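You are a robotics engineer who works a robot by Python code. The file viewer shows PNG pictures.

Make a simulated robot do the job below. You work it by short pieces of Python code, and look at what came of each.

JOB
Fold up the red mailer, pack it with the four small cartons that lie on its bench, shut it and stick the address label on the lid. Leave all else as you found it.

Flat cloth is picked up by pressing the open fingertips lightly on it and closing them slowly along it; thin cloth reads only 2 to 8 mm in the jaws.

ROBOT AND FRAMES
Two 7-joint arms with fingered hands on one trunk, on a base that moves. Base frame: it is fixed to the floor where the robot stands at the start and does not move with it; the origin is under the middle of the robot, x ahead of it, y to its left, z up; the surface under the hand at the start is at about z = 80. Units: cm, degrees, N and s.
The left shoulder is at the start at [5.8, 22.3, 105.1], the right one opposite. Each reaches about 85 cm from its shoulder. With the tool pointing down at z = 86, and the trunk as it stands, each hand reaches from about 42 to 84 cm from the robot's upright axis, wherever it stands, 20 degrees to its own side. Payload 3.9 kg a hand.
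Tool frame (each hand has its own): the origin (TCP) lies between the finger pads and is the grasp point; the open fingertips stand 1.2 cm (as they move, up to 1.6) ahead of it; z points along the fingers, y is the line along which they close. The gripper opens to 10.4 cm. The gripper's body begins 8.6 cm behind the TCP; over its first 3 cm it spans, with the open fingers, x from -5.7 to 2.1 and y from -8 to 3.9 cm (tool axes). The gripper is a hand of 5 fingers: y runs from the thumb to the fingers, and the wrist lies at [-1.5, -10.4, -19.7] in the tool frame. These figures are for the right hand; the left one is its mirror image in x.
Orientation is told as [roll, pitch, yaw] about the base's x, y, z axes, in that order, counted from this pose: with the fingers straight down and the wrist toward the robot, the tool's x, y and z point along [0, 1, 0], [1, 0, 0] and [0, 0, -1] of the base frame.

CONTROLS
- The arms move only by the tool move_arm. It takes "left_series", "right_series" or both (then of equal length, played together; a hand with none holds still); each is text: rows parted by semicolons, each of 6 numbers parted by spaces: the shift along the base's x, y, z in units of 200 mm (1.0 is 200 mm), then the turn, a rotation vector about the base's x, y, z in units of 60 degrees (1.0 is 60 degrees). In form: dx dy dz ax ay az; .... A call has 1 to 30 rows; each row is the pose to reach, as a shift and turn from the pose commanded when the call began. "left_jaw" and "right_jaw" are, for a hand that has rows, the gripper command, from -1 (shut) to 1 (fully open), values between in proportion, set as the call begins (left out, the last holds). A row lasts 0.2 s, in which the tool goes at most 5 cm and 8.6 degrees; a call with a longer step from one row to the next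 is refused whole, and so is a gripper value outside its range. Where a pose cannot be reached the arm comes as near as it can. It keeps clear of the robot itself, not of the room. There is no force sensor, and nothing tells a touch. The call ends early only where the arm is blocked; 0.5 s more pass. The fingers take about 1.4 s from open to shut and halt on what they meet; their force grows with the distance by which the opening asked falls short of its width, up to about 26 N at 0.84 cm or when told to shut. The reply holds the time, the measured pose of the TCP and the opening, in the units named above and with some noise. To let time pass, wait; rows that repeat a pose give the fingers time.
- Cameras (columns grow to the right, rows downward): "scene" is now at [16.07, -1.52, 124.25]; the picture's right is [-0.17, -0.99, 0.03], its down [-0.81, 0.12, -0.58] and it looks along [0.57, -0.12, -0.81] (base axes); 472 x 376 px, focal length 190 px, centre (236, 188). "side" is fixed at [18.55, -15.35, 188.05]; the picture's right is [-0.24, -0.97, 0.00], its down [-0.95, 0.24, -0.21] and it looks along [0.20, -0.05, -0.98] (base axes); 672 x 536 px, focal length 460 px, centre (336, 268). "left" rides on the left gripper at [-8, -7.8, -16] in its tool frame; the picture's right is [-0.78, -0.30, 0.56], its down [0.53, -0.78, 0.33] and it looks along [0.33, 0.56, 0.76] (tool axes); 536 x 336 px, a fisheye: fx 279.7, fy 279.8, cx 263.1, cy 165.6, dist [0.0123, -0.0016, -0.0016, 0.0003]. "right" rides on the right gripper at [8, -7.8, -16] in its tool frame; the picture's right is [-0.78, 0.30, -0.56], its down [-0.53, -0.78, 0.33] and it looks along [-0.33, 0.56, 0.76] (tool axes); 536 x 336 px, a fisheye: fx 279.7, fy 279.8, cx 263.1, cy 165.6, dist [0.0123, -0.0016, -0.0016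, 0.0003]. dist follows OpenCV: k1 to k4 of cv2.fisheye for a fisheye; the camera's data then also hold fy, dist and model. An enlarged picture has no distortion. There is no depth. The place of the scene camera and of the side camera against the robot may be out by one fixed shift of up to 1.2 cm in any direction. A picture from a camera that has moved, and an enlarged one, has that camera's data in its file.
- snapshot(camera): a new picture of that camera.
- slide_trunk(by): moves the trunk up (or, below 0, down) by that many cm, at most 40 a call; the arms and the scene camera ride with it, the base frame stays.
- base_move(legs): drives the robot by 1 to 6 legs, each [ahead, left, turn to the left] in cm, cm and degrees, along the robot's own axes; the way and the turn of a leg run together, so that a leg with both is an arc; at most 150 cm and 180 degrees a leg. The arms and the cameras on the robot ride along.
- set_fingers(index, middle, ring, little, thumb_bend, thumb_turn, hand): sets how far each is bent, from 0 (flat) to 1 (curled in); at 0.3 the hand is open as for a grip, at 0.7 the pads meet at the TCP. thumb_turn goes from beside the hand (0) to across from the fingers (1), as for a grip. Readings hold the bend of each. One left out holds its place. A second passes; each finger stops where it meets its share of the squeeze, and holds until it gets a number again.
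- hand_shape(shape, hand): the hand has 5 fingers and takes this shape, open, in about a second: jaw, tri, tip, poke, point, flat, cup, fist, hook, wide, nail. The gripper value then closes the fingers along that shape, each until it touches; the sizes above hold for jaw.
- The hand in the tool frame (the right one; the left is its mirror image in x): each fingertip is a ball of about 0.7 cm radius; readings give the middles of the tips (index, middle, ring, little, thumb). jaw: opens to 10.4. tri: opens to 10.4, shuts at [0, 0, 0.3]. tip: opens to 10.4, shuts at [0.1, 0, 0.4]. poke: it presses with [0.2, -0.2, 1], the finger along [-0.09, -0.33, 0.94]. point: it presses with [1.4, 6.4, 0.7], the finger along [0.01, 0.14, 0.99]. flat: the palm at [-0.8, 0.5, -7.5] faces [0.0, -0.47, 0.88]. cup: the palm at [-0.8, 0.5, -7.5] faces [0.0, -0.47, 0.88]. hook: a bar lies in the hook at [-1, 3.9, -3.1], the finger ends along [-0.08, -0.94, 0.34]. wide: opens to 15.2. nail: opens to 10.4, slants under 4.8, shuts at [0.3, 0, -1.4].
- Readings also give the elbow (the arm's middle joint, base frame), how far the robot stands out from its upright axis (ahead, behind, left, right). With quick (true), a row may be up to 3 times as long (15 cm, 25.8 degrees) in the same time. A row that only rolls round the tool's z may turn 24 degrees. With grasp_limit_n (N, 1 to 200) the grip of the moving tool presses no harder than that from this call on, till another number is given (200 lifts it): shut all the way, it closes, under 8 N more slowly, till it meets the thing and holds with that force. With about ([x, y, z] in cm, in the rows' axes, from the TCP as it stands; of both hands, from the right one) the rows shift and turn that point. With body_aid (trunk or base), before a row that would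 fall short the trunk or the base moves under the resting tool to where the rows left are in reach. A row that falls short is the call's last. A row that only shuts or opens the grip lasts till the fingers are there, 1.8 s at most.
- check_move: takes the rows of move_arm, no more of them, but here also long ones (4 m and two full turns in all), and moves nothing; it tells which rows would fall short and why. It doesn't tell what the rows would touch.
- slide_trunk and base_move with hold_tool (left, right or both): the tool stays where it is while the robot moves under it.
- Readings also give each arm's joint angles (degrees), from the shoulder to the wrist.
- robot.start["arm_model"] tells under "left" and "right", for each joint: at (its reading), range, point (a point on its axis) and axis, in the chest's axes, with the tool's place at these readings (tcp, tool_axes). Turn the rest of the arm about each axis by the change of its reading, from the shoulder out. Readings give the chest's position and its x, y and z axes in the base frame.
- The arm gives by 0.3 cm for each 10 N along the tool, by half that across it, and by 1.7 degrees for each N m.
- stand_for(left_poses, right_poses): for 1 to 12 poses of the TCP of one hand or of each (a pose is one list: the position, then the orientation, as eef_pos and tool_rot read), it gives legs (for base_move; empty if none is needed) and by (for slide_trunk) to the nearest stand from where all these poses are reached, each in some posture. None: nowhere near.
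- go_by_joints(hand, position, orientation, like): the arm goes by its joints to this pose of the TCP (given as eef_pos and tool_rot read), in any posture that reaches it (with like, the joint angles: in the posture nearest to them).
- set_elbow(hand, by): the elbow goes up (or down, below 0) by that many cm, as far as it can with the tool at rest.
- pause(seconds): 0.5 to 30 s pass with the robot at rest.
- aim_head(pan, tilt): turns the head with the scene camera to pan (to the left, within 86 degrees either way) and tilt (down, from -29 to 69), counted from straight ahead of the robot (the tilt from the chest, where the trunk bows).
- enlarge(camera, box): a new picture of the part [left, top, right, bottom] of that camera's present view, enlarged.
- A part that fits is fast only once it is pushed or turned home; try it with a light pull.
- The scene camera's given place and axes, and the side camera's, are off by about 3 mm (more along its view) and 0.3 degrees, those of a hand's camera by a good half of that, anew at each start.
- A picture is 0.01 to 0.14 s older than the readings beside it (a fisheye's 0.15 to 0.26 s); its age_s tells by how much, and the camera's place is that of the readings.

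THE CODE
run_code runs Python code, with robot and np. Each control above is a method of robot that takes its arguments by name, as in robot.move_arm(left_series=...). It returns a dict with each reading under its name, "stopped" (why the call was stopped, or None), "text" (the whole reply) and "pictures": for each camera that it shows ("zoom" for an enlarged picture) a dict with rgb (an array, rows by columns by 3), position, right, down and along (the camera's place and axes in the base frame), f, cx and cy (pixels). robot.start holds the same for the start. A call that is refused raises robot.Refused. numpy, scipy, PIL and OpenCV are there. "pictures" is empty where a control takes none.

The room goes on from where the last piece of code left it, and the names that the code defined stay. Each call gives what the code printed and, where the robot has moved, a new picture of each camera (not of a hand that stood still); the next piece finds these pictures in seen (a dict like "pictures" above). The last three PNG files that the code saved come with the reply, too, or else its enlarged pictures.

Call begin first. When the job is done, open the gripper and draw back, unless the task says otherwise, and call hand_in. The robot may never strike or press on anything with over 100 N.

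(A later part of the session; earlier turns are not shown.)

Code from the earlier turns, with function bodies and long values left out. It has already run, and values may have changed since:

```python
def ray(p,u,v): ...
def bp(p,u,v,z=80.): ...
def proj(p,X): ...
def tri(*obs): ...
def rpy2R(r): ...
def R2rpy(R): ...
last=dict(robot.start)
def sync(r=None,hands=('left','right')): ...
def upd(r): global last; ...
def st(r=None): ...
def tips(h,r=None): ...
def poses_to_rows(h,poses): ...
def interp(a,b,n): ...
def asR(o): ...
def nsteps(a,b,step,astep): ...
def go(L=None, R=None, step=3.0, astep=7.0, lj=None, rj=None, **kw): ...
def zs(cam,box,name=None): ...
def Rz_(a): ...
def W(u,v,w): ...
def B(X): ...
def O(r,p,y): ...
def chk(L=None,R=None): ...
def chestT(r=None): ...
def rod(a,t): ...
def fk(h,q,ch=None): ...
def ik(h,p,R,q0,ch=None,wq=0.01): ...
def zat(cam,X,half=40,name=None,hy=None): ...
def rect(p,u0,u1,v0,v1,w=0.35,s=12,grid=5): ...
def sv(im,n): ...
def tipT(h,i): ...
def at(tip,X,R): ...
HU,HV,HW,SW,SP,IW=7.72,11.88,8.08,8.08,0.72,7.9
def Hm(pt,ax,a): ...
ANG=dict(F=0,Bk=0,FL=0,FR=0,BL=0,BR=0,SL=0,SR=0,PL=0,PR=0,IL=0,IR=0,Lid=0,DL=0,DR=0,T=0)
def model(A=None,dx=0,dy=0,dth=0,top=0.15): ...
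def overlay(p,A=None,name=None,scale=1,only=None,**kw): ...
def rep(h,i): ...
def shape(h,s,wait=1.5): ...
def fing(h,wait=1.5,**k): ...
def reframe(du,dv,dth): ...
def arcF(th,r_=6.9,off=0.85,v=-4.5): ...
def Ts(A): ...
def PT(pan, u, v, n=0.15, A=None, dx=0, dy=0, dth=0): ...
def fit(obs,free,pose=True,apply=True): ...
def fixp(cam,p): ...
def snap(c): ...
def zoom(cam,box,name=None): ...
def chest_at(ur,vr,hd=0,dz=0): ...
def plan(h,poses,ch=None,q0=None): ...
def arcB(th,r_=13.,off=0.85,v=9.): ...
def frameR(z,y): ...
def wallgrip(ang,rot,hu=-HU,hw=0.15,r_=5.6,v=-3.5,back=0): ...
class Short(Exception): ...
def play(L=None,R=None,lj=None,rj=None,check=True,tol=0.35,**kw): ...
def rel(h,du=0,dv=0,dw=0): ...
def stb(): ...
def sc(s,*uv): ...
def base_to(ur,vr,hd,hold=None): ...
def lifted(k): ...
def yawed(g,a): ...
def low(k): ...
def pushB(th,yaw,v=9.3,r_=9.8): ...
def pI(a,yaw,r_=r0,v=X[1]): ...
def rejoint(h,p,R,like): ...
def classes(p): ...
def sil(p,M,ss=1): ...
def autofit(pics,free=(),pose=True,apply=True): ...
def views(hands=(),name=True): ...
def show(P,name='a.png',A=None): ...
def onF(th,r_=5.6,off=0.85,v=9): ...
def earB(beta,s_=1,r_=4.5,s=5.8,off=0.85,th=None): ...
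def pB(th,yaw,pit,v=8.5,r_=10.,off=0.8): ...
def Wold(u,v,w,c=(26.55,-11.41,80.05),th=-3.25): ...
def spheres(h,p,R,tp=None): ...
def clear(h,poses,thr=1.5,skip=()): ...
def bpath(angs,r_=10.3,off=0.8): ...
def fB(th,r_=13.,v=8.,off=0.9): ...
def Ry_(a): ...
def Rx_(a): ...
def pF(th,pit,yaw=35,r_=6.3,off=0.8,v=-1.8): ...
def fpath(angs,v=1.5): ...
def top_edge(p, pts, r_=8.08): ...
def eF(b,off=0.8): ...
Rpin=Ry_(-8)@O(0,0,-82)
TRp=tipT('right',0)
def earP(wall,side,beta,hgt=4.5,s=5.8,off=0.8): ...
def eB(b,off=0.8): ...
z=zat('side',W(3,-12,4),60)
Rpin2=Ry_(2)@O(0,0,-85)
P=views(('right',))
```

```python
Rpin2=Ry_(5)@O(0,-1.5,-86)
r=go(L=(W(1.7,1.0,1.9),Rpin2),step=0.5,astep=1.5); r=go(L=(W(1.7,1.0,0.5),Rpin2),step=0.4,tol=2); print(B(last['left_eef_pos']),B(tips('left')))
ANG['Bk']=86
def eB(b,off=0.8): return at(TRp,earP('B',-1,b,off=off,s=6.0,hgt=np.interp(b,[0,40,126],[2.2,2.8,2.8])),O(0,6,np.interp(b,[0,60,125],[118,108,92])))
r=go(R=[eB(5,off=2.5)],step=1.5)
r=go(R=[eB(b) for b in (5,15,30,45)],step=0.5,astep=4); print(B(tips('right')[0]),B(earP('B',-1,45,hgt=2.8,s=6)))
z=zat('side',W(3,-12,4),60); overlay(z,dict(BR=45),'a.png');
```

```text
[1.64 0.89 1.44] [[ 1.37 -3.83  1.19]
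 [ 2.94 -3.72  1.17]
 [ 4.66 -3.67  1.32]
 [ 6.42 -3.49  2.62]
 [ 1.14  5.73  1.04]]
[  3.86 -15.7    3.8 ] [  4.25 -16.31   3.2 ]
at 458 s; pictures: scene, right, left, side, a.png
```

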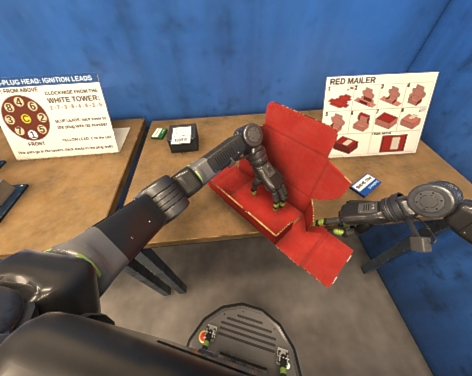

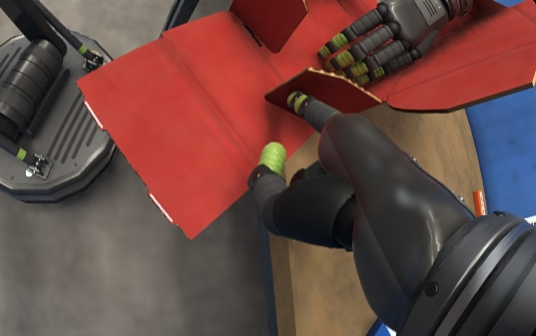

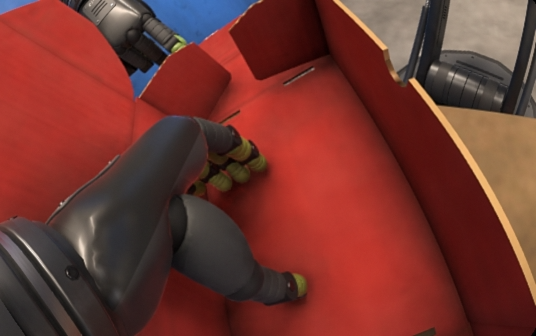

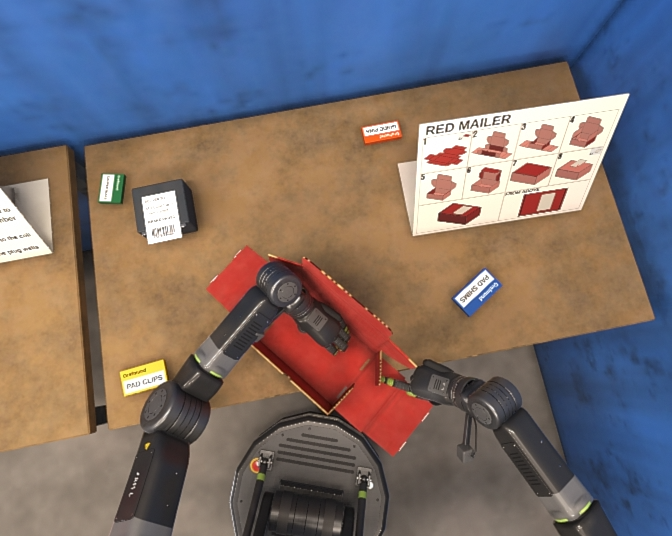

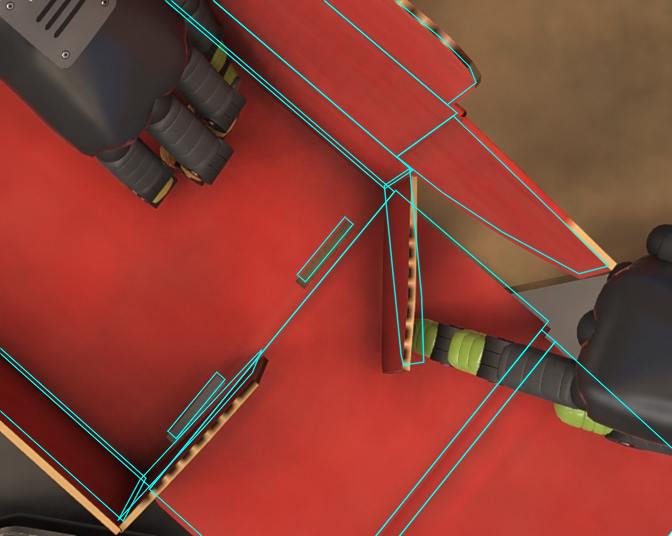

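```python
def eB(b,off=0.8): return at(TRp,earP('B',-1,b,off=off,s=5.8,hgt=np.interp(b,[45,126],[2.8,2.5])),O(0,np.interp(b,[45,100],[6,0]),np.interp(b,[45,90,125],[110,88,78])))
r=go(R=[eB(b) for b in (60,75,90,105,118,124)],step=0.5,astep=4); print(B(tips('right')[0]),B(earP('B',-1,124,hgt=2.5,s=5.8)))
z=zat('side',W(3,-12,4),60); overlay(z,dict(BR=124),'b.png')
r=go(R=[eB(b) for b in (110,90,75)]+[eB(75,off=4)],step=1.5,astep=6)
z=zat('side',W(3,-12,4),60); overlay(z,dict(BR=86),'c.png');
```

```text
[ 2.55 -8.12  3.84] [ 2.65 -8.92  3.01]
at 465 s; pictures: scene, right, side, b.png, c.png
```

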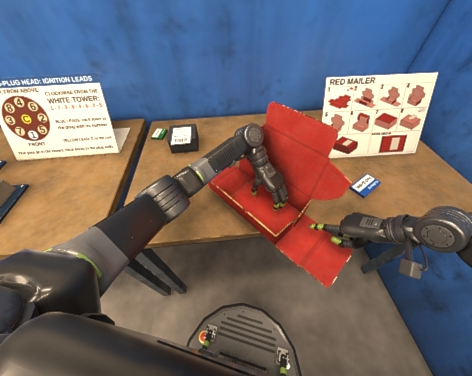

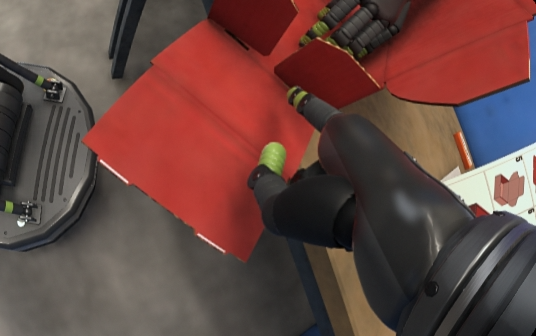

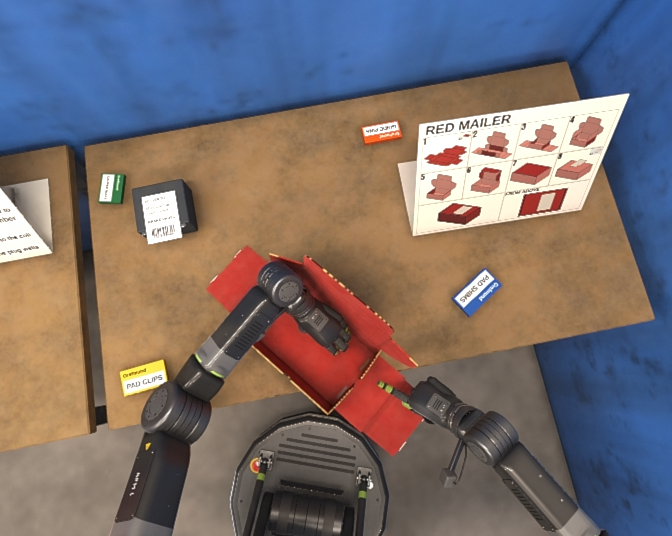

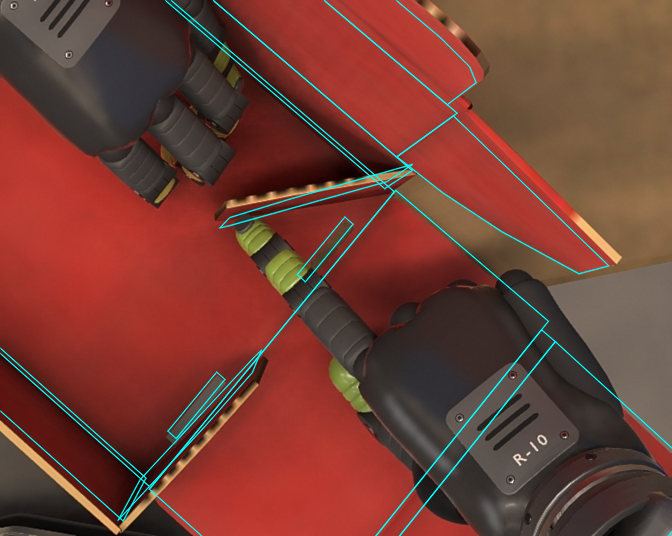

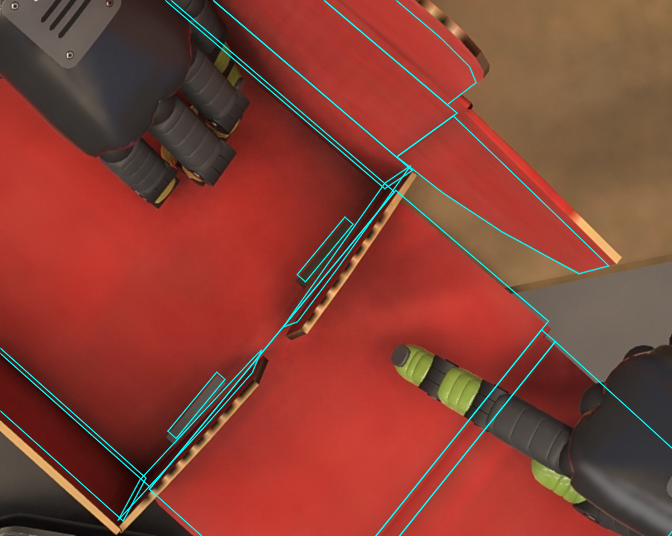

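```python
ANG['BR']=84; ANG['Bk']=85; ANG['FR']=85; ANG['F']=78
r=go(L=rel('left',0,0,2.2),step=0.8)
Rpin=Ry_(-4)@O(0,-1,-85)
r=go(L=(W(0.3,5.3,2.6),Rpin),step=1.0,astep=3); r=go(L=(W(0.3,5.3,0.5),Rpin),step=0.4,tol=2); print(B(tips('left')))
fing('right',1.0,index=0.05); TRp=tipT('right',0)
Rw=O(0,-5,72)
r=go(R=[at(TRp,W(-2,-20,7),O(0,-5,80)),at(TRp,W(-12,-16,6),Rw),at(TRp,W(-11.5,-8,5.5),Rw)],step=2)
r=go(R=at(TRp,W(-8.2,-8,5.3),Rw),step=0.5); print(B(tips('right')[0]))
r=go(R=at(TRp,W(-11.5,-8.5,5.5),Rw),step=1)
ANG['F']=88
z=zat('side',W(-2,-8,4),70); overlay(z,{},'c.png'); stb()
```

```text
[[ 0.1   0.56  0.96]
 [ 1.73  0.62  1.01]
 [ 3.32  0.79  1.58]
 [ 4.87  0.98  3.14]
 [-0.25 10.2   0.98]]
right [0.05, 1.0, 1.0, 1.0, 0.98, 0.87] [[1.12, 9.05, -1.71], [-0.98, -0.69, -5.64], [-2.51, -1.0, -6.36], [-3.7, -0.97, -6.72], [1.78, 3.01, -2.73]]
Traceback (most recent call last):
  File "code86", line 8, in <module>
    r=go(R=[at(TRp,W(-2,-20,7),O(0,-5,80)),at(TRp,W(-12,-16,6),Rw),at(TRp,W(-11.5,-8,5.5),Rw)],step=2)
  File "code6", line 58, in go
    return play(LL or None,RR or None,lj,rj,**kw)
  File "code38", line 12, in play
    raise Short('CHECK n=%d '%len(idx)+' | '.join(l for l in c['text'].split('\n') if 'fingertips' not in l))
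Short: CHECK n=17 right hand would fall short: row 7, 8, 9, 10, 11, 12, 13, 14, 15, 16, 17 (row 7: joint 4 at its end (1 is at the shoulder); short by 0.4 cm and 0.0 degrees; another posture of the arm reaches the last pose; with body_aid the robot looks for a place from which the rows are in reach)
at 471 s; pictures: scene, right, left, side
```

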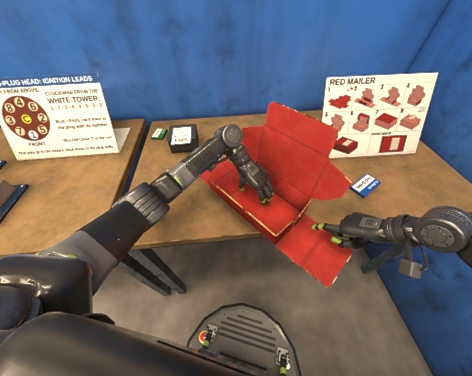

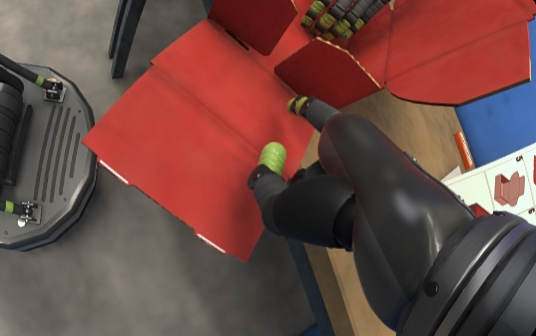

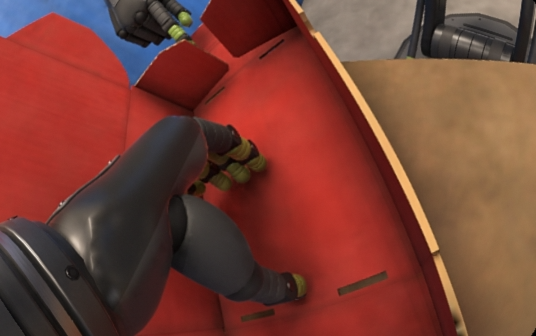

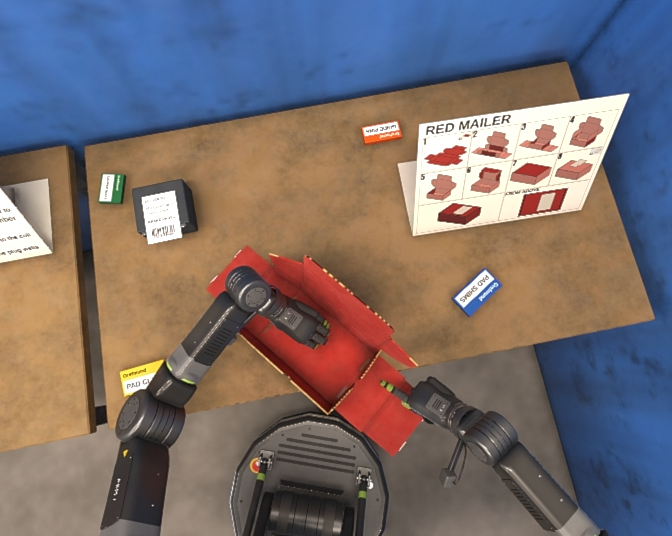

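```python
Rw=O(0,-22,100)
r=go(R=[at(TRp,W(0,-18,9),O(0,-15,95)),at(TRp,W(-3.8,-14,10.5),Rw),at(TRp,W(-3.8,-10.8,9.6),Rw)],step=1.5)
r=go(R=at(TRp,W(-3.5,-10.8,7.5),Rw),step=0.3); print(B(tips('right')[0]))
z=zat('side',W(-2,-8,4),70); overlay(z,dict(F=90),'b.png')
r=go(R=[at(TRp,W(-3.5,-10.8,10.5),Rw),at(TRp,W(0,-22,10),Rw)],step=1.5)
ANG['F']=88
z=zat('side',W(-2,-8,4),70); overlay(z,{},'c.png'); stb()
```

```text
[ -3.43 -10.76   7.84]
left tcp [0.3 5.3 1.4] rpy [  4.  -0. -85.] wr [-1. 16. 21.] el [-31.  14.  18.] q [ 55.  18. -44.  66.  81. -92. -84.]
right tcp [  2.4 -29.4   5.1] rpy [ -0. -22. 100.] wr [  7. -46.  19.] el [ -5. -71.  32.] q [ 31.  83. -57. 118. 136. -30. -80.]
robot [-38.7 -27.3  -0. ] hd 31.1 chest z 116.17 t 479.2
at 479 s; pictures: scene, right, side, b.png, c.png
```

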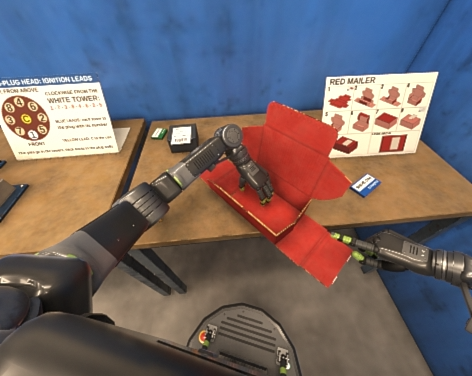

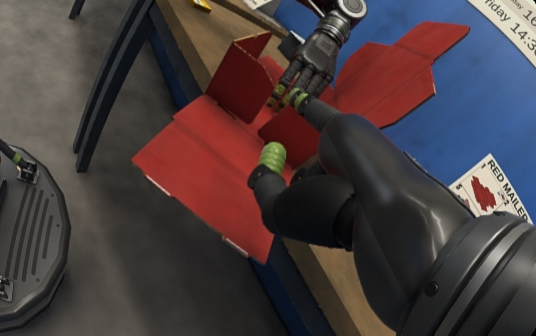

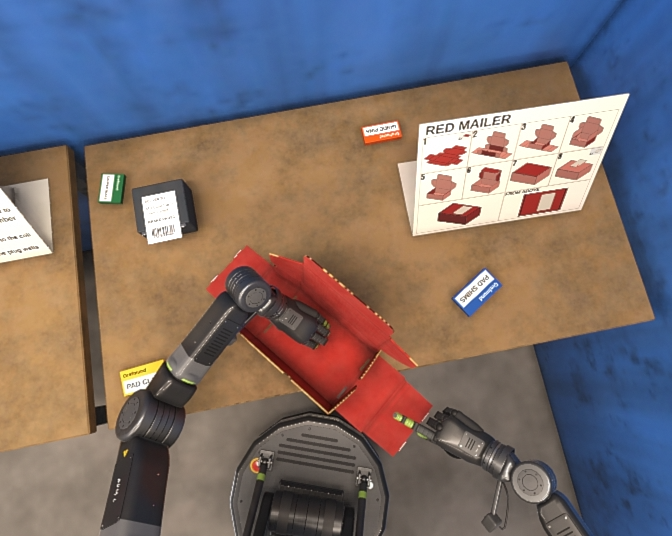

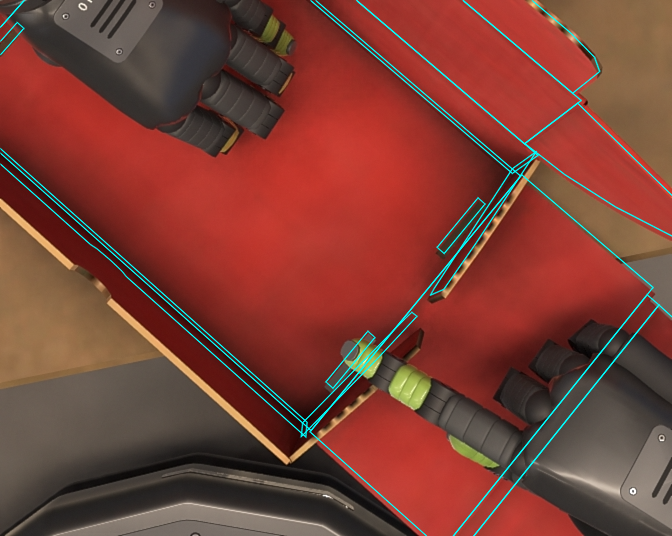

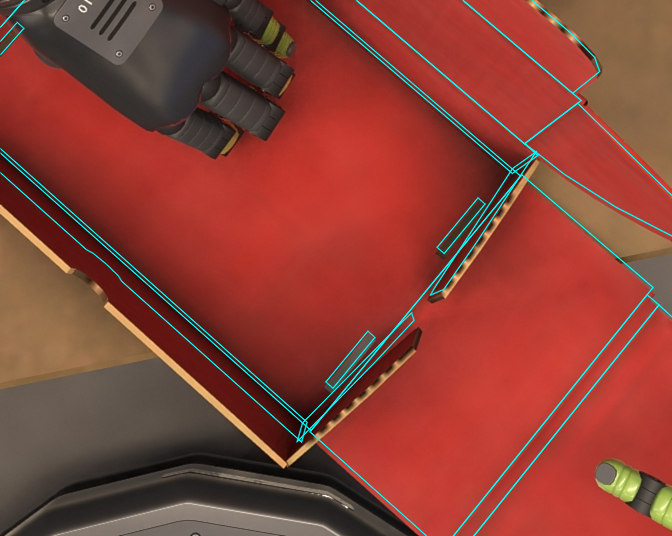

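```python
Rw=O(0,-16,88)
r=go(R=[at(TRp,W(-11.3,-16,6.5),Rw),at(TRp,W(-11.3,-9.5,5.8),Rw)],step=2)
r=go(R=at(TRp,W(-8.2,-9.5,5.6),Rw),step=0.5); print(B(tips('right')[0]))
z=zat('side',W(-2,-8,4),70); overlay(z,dict(F=90),'b.png')
r=go(R=[at(TRp,W(-11,-9.7,5.8),Rw),at(TRp,W(-11,-18,6.5),Rw),at(TRp,W(-2,-24,8),O(0,-20,95))],step=1.5)
z=zat('side',W(-2,-8,4),70); overlay(z,{},'c.png'); stb()
```

```text
[-8.7  -8.89  6.81]
left tcp [0.4 5.3 1.4] rpy [  4.  -0. -85.] wr [-1. 16. 21.] el [-31.  13.  18.] q [ 55.  18. -44.  66.  81. -92. -84.]
right tcp [ -0.2 -31.8   3.3] rpy [  0. -20.  95.] wr [  3. -48.  18.] el [ -6. -72.  34.] q [ 33.  89. -68. 124. 140. -19. -86.]
robot [-38.7 -27.3  -0. ] hd 31.1 chest z 116.25 t 487.6
at 488 s; pictures: scene, right, side, b.png, c.png
```

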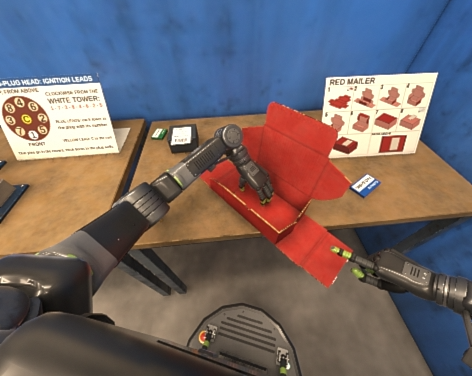

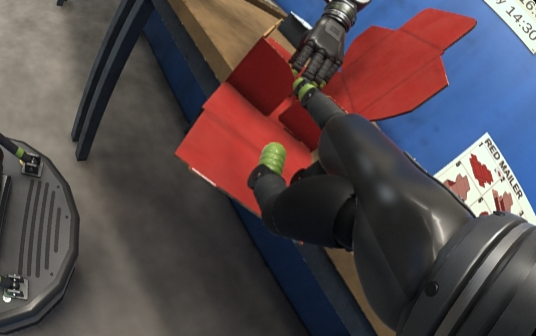

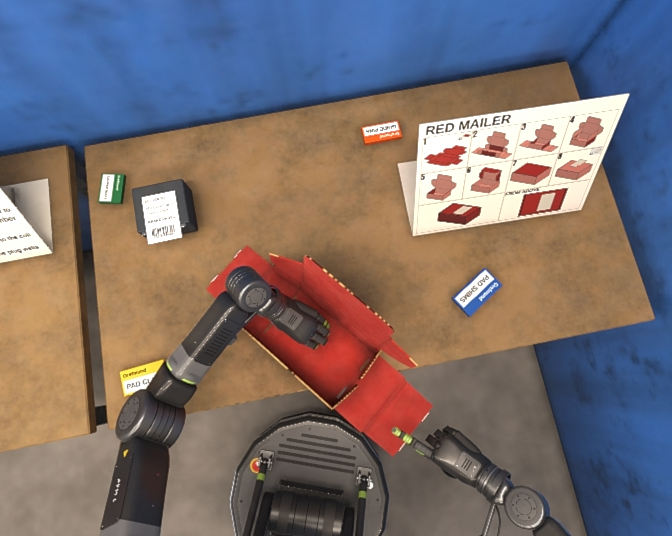

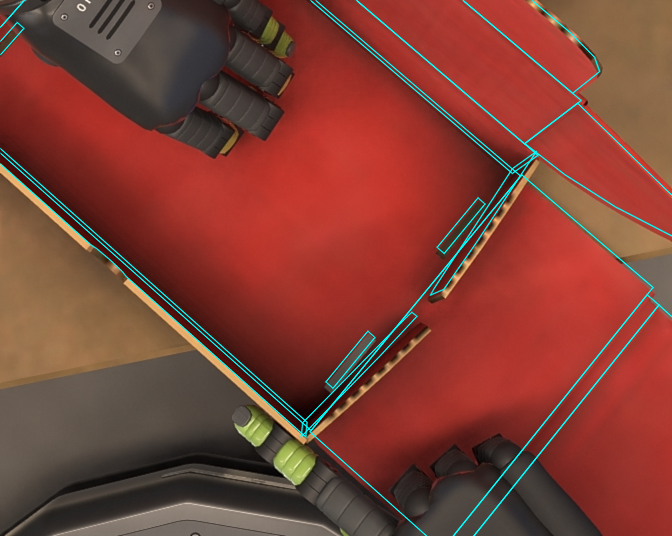

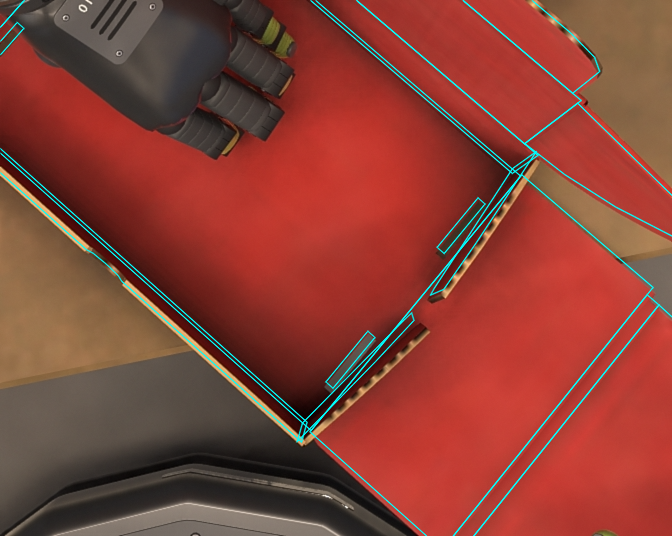

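```python
Rw=O(0,-5,100)
r=go(R=[at(TRp,W(-2.2,-15,3.5),Rw)],step=2)
r=go(R=at(TRp,W(-2.2,-11.8,3.3),Rw),step=0.5); print(B(tips('right')[0]),last['right_fingertips'][0],last['right_bend'])
r=go(R=[at(TRp,W(-2.2,-16,4.5),Rw),at(TRp,W(0,-26,7),O(0,-15,105))],step=1.5)
z=zat('side',W(-2,-8,4),70); overlay(z,{},'c.png'); stb()
Ru=O(0,-33,100)
under=[at(TRp,W(1,-32,5),O(0,-25,103)),at(TRp,W(1,-31.5,-1.5),Ru),at(TRp,W(0,-26.5,-1.5),Ru)]
clear('right',under,3); plan('right',under); chk(R=under)
```

```text
[ -3.11 -11.02   4.9 ] [1.86, 10.14, -3.21] [0.0, 1.0, 1.0, 1.0, 0.98, 0.87]
left tcp [0.3 5.3 1.5] rpy [  4.  -0. -85.] wr [-1. 16. 21.] el [-31.  14.  18.] q [ 55.  17. -44.  66.  81. -92. -85.]
right tcp [  3.3 -33.7   3. ] rpy [ -0. -15. 105.] wr [  8. -48.  19.] el [ -5. -71.  33.] q [ 38.  85. -66. 114. 133. -37. -83.]
robot [-38.7 -27.3  -0. ] hd 31.1 chest z 116.29 t 493.4
right clearance issues: {}
tcp [  4. -39.  -0.] err 0.2 [   7.   87.  -46.  102.  163.  -45. -119.] wr [  9. -56.  13.] el [ -7. -72.  33.] cam [ -1. -54.  11.]
tcp [  3. -38.  -8.] err 0.0 [  -2.   70.  -39.   88.  163.  -51. -128.] wr [  8. -57.   3.] el [ -9. -71.  24.] cam [ -2. -54.   1.]
tcp [  2. -33.  -8.] err 0.0 [   3.   67.  -42.   92.  158.  -44. -122.] wr [  7. -52.   3.] el [ -8. -70.  22.] cam [ -3. -49.   1.]
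every row is in reach
right fingertips at the last pose, as now bent (base frame): [[2.8, -27.4, 80.4], [-2.5, -36.9, 76.6], [-1.9, -38.3, 76.9], [-1.2, -39.3, 77.3], [-1.2, -31.5, 76.1]]
at 493 s; pictures: scene, right, side, c.png
```

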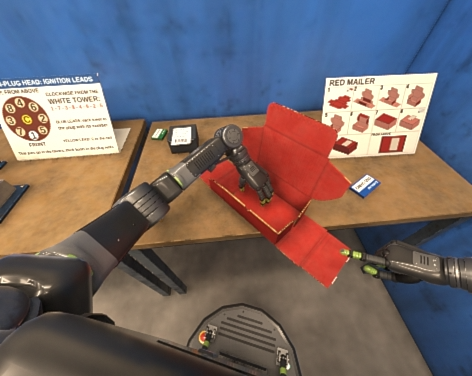

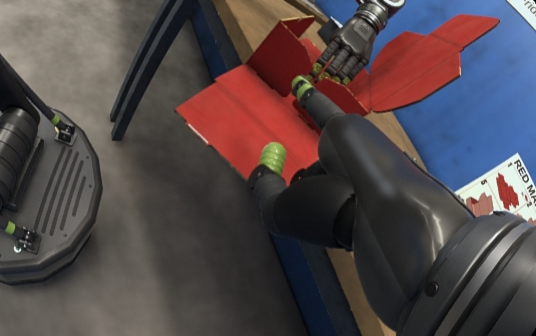

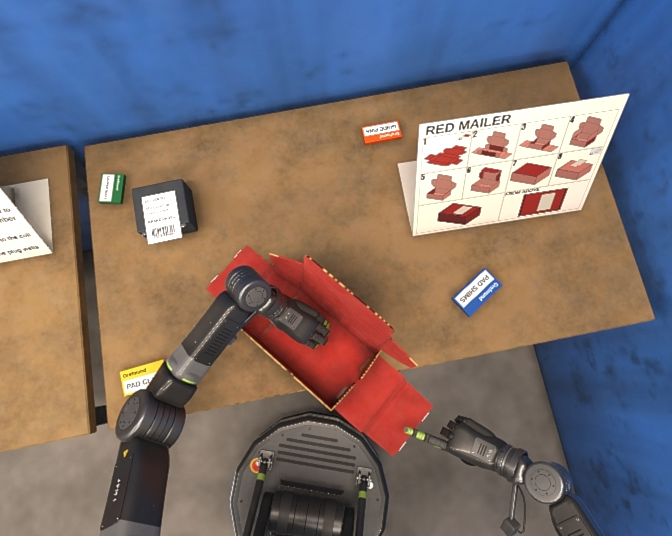

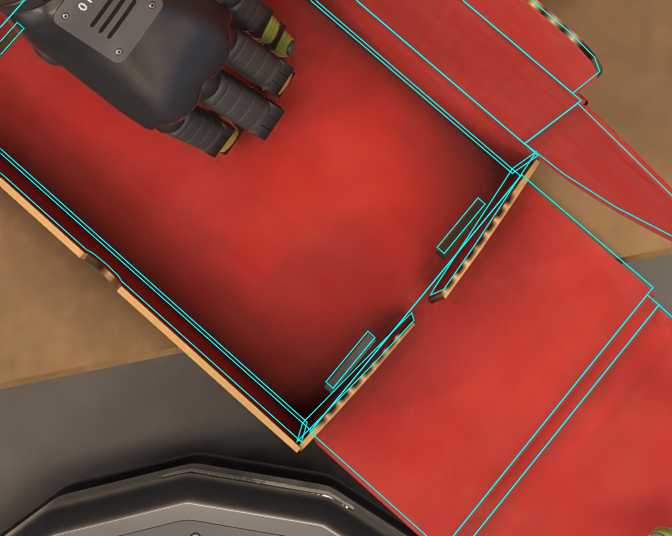

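```python
ANG.update(F=85.5,FR=87,BR=84,Bk=85)
TRp=tipT('right',0); print(TRp)
def wingP(side,al,T=0,d=6.1,off=0.8,u=-1.5):
    # point off the outer face of the inner panel, d from its hinge
    A={'S'+('L' if side>0 else 'R'):al,'P'+('L' if side>0 else 'R'):T/2,'I'+('L' if side>0 else 'R'):T/2}
    return PT('I'+('L' if side>0 else 'R'),u,side*(HV+SW+SP+d),n=-off,A=A)
def wR(al,T=0,off=0.8): return at(TRp,wingP(-1,al,T,off=off),O(0,np.interp(al+T,[0,90,190],[-30,-25,12]),np.interp(al+T,[0,90],[98,88])))
r=go(R=[at(TRp,W(-1.5,-32,5),O(0,-25,100)),at(TRp,W(-1.5,-31.5,-1.5),O(0,-30,98)),wR(0,off=1.8)],step=2)
r=go(R=[wR(a) for a in (0,10,20,30,40,50,60)],step=1.0); stb(); print(B(tips('right')[0]),B(wingP(-1,60)))
P=views(); show(P,A=dict(SR=60))
```

```text
[ 1.86 10.14 -3.21]
left tcp [0.3 5.4 1.5] rpy [  4.  -0. -85.] wr [-1. 16. 21.] el [-31.  14.  18.] q [ 55.  18. -44.  66.  81. -92. -84.]
right tcp [  0.5 -27.6   5.3] rpy [ -0. -27.  91.] wr [  2. -46.  18.] el [-10. -72.  25.] q [-15.  72.  -9. 125. 112. -26. -60.]
robot [-38.7 -27.3  -0. ] hd 31.1 chest z 116.11 t 502.0
[ -2.46 -20.34  15.23] [ -1.5  -20.02  12.65]
at 502 s; pictures: scene, right, side, a.png
```

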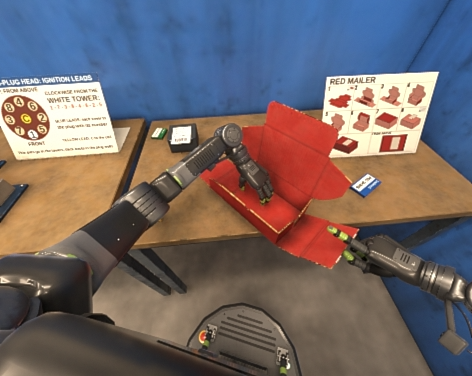

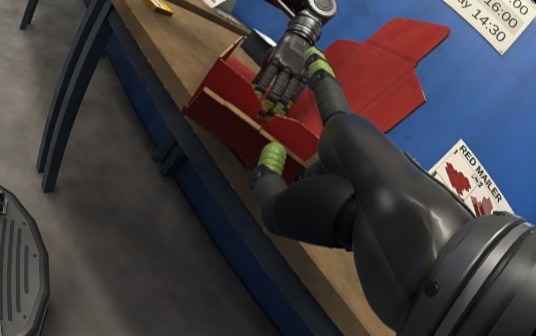

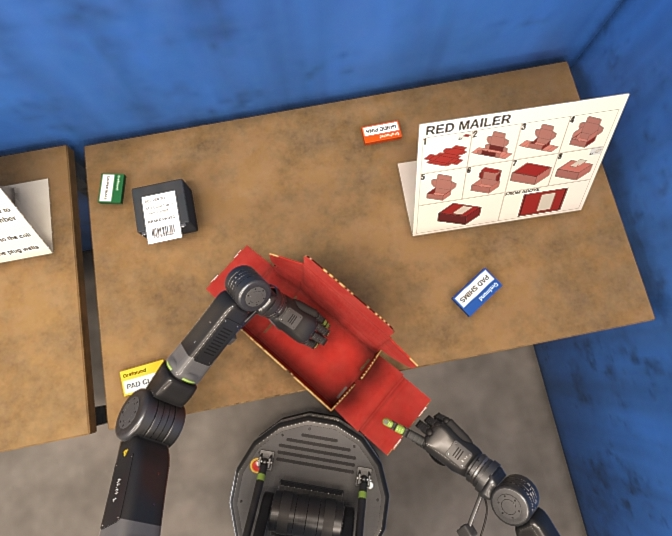

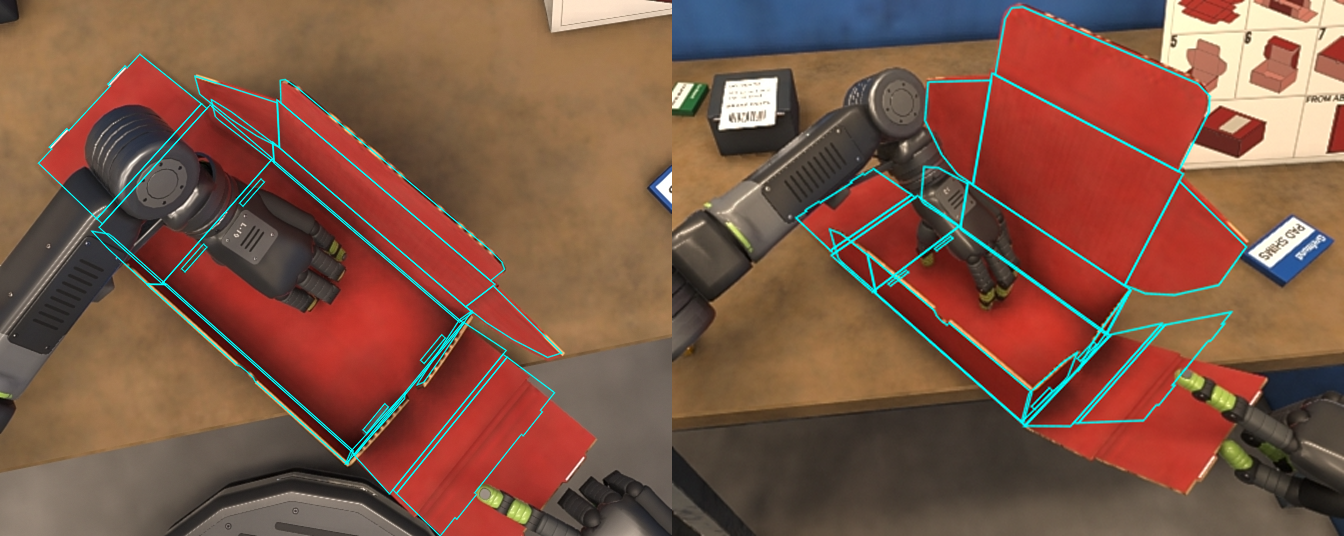

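```python
print(last['right_fingertips'][0])
r=go(R=rel('right',0,-15,1),step=2.5)
shape('right','flat',2); TMr=tipT('right',1)
P=views(('right',)); ANG['SR']=22; autofit(P,['SR'],pose=False)
def wR(al,T=0,off=0.8,d=5.6): return at(TMr,wingP(-1,al,T,off=off,u=-0.3,d=d),O(0,np.interp(al+T,[0,90,190],[-30,-25,12]),np.interp(al+T,[0,90],[95,90])))
r=go(R=[at(TMr,W(-0.3,-31,1.5),O(0,-30,95)),wR(18,off=2.2)],step=2)
r=go(R=[wR(a) for a in (20,30,40,50,60,70)],step=1.0); stb(); print(B(tips('right')[1]),B(wingP(-1,70,d=5.6)))
P=views(); show(P,A=dict(SR=70))
```

```text
[2.76, 11.05, -5.59]
right flat [0.0, 0.0, 0.0, 0.01, 0.71, 0.0] [[1.18, 9.6, -2.39], [-1.14, 10.59, -1.9], [-3.32, 9.83, -2.42], [-5.55, 7.43, -3.59], [4.01, 5.52, -4.72]]
fit {'SR': 24.2} None cost 0.262
left tcp [0.3 5.3 1.5] rpy [  4.  -0. -85.] wr [-1. 16. 21.] el [-31.  13.  18.] q [ 55.  18. -44.  66.  81. -92. -84.]
right tcp [ -1.3 -26.3   7.1] rpy [ -0. -26.  91.] wr [  0. -44.  20.] el [-12. -72.  22.] q [-15.  65.  -5. 131.  94. -33. -43.]
robot [-38.7 -27.3  -0. ] hd 31.1 chest z 116.17 t 514.1
[ -0.35 -17.64  13.15] [ -1.5  -17.56  13.41]
at 514 s; pictures: scene, right, side, a.png
```

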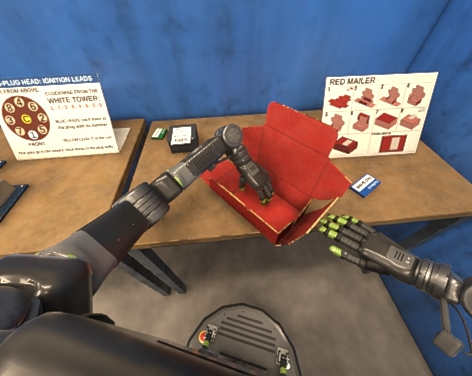

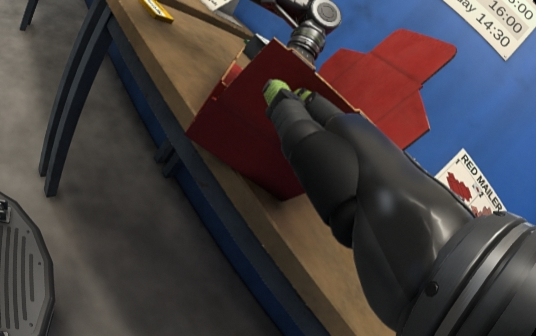

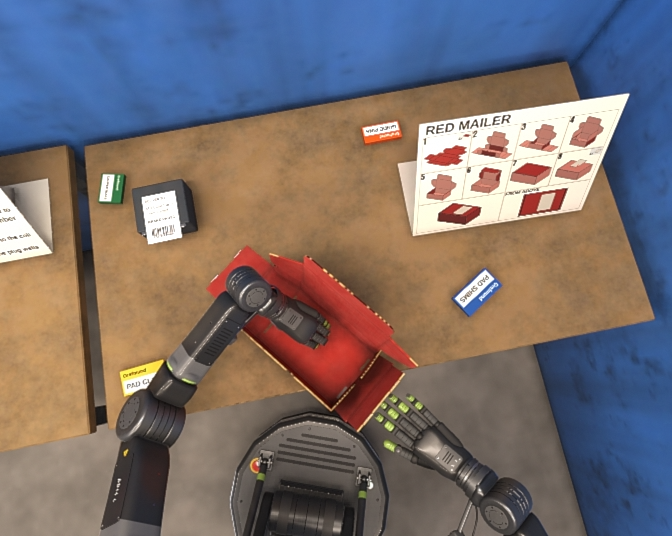

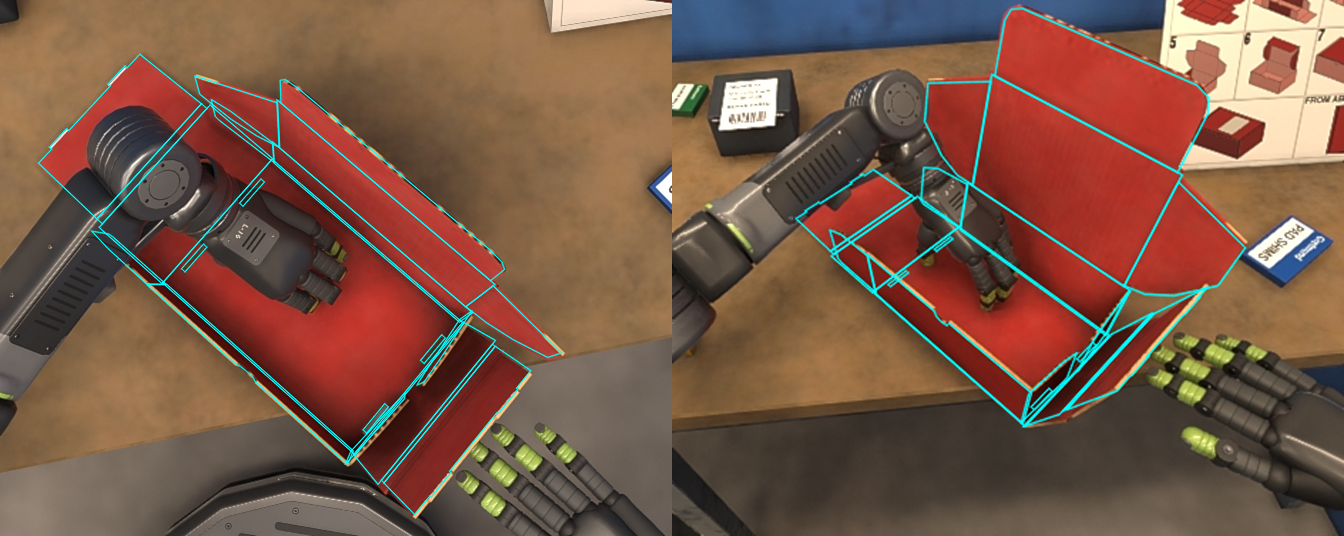

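```python
r=go(R=[wR(a) for a in (80,90)]+[wR(91,T) for T in (15,30,45,60)],step=0.7); stb(); print(B(tips('right')[1]),B(wingP(-1,91,60,d=5.6)))
A=dict(SR=91,PR=30,IR=30)
P=views(); show(P,A=A); overlay(snap('left'),A,'b.png',1.4); z=zat('right',W(-7.7,-11,8),70,'c.png')
```

```text
left tcp [0.3 5.3 1.5] rpy [  4.  -0. -85.] wr [-1. 16. 21.] el [-30.  14.  18.] q [ 55.  17. -44.  66.  81. -92. -84.]
right tcp [ -1.4 -17.4  10. ] rpy [-0. -3. 90.] wr [ -0. -29.  29.] el [ -1. -56.  15.] q [ 35.  42. -36. 129.  61. -79.   0.]
robot [-38.7 -27.3  -0. ] hd 31.1 chest z 116.17 t 518.1
[-0.24 -7.03 12.1 ] [-1.5  -6.86 12.26]
at 518 s; pictures: scene, right, side, a.png, b.png, c.png
```

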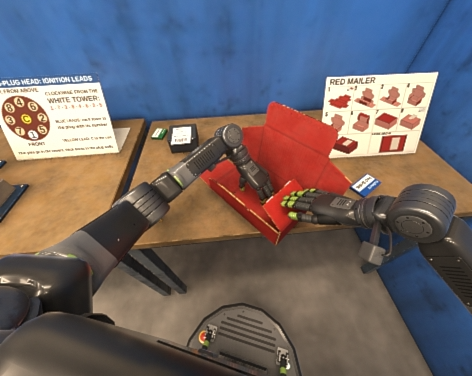

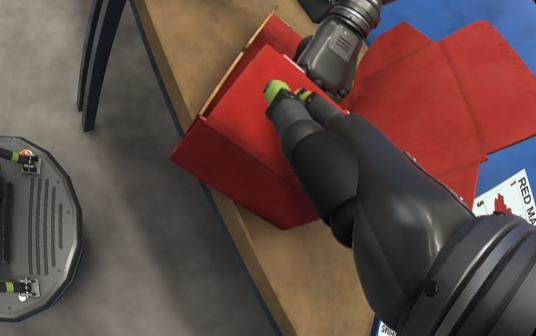

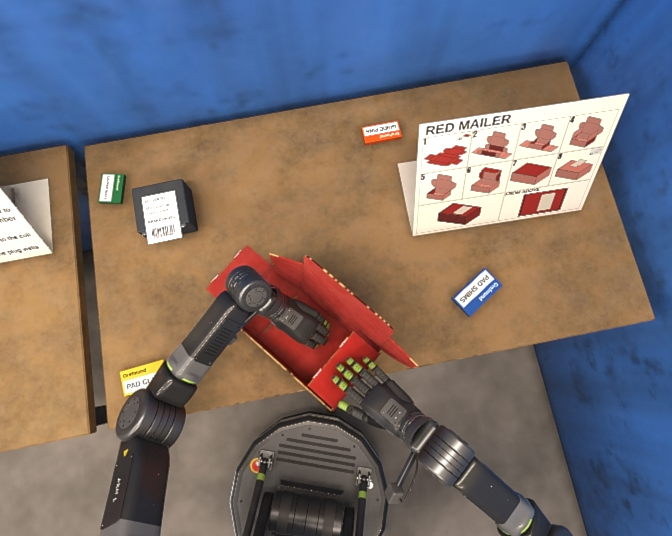

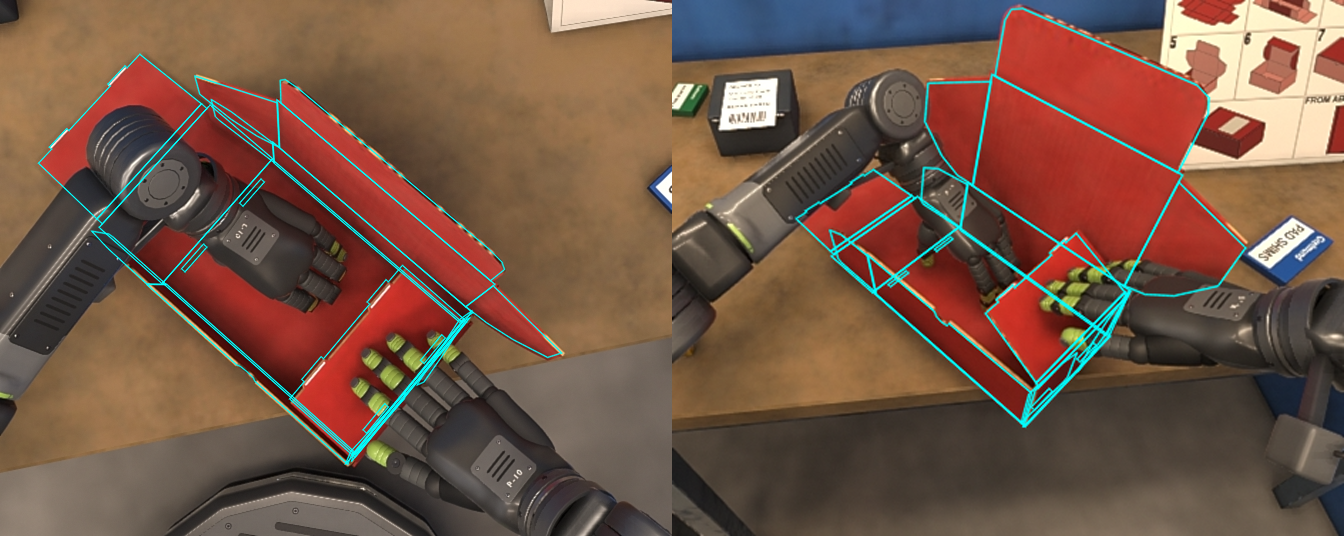

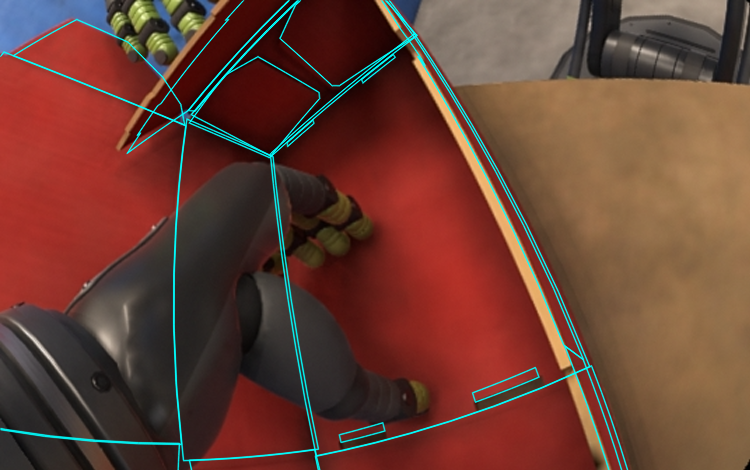

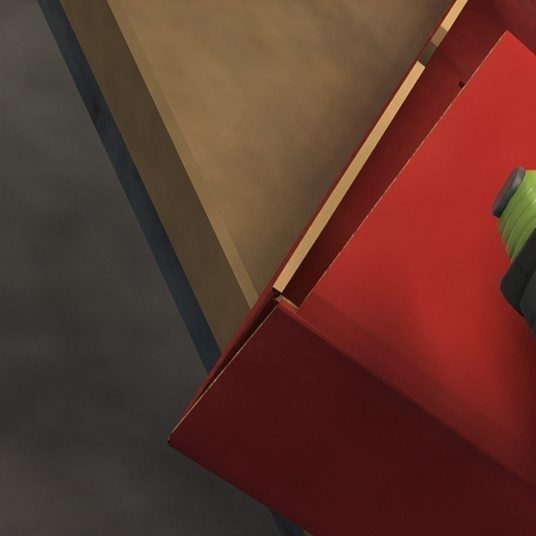

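```python
def wR(al,T=0,off=0.8,d=5.6): return at(TMr,wingP(-1,al,T,off=off,u=-0.3,d=d),O(0,np.interp(T,[60,90,135,180],[-3,8,26,42]),90))
pa=[wR(90,T) for T in (75,90,105,120,135)]
chk(R=pa+[wR(90,160,d=5),wR(90,180,d=4.3)])
r=go(R=pa,step=0.6,astep=3); stb(); print(B(tips('right')),B(wingP(-1,90,135,d=5.6)))
A=dict(SR=90,PR=67,IR=67)
P=views(); show(P,A=A); z=zat('left',W(0,-8,4),80); overlay(z,A,'b.png')
```

```text
every row is in reach
right fingertips at the last pose, as now bent (base frame): [[14.6, -16.8, 85.0], [16.1, -18.6, 83.9], [17.3, -20.4, 84.9], [17.9, -22.7, 87.4], [11.8, -15.3, 89.4]]
left tcp [0.3 5.3 1.5] rpy [  4.  -0. -85.] wr [-1. 16. 21.] el [-31.  14.  17.] q [ 55.  17. -44.  66.  81. -92. -84.]
right tcp [ -1.4 -16.8   8.2] rpy [ 0. 26. 90.] wr [  0. -18.  31.] el [  3. -45.  19.] q [  54.   30.  -54.  114.   62. -103.    9.]
robot [-38.7 -27.3  -0. ] hd 31.1 chest z 116.35 t 520.7
[[-2.6  -7.08  6.16]
 [-0.33 -6.15  5.36]
 [ 1.9  -6.98  6.16]
 [ 4.15 -8.4   8.22]
 [-5.42 -9.76 10.03]] [-1.5  -6.69  5.11]
at 521 s; pictures: scene, right, side, a.png, b.png
```

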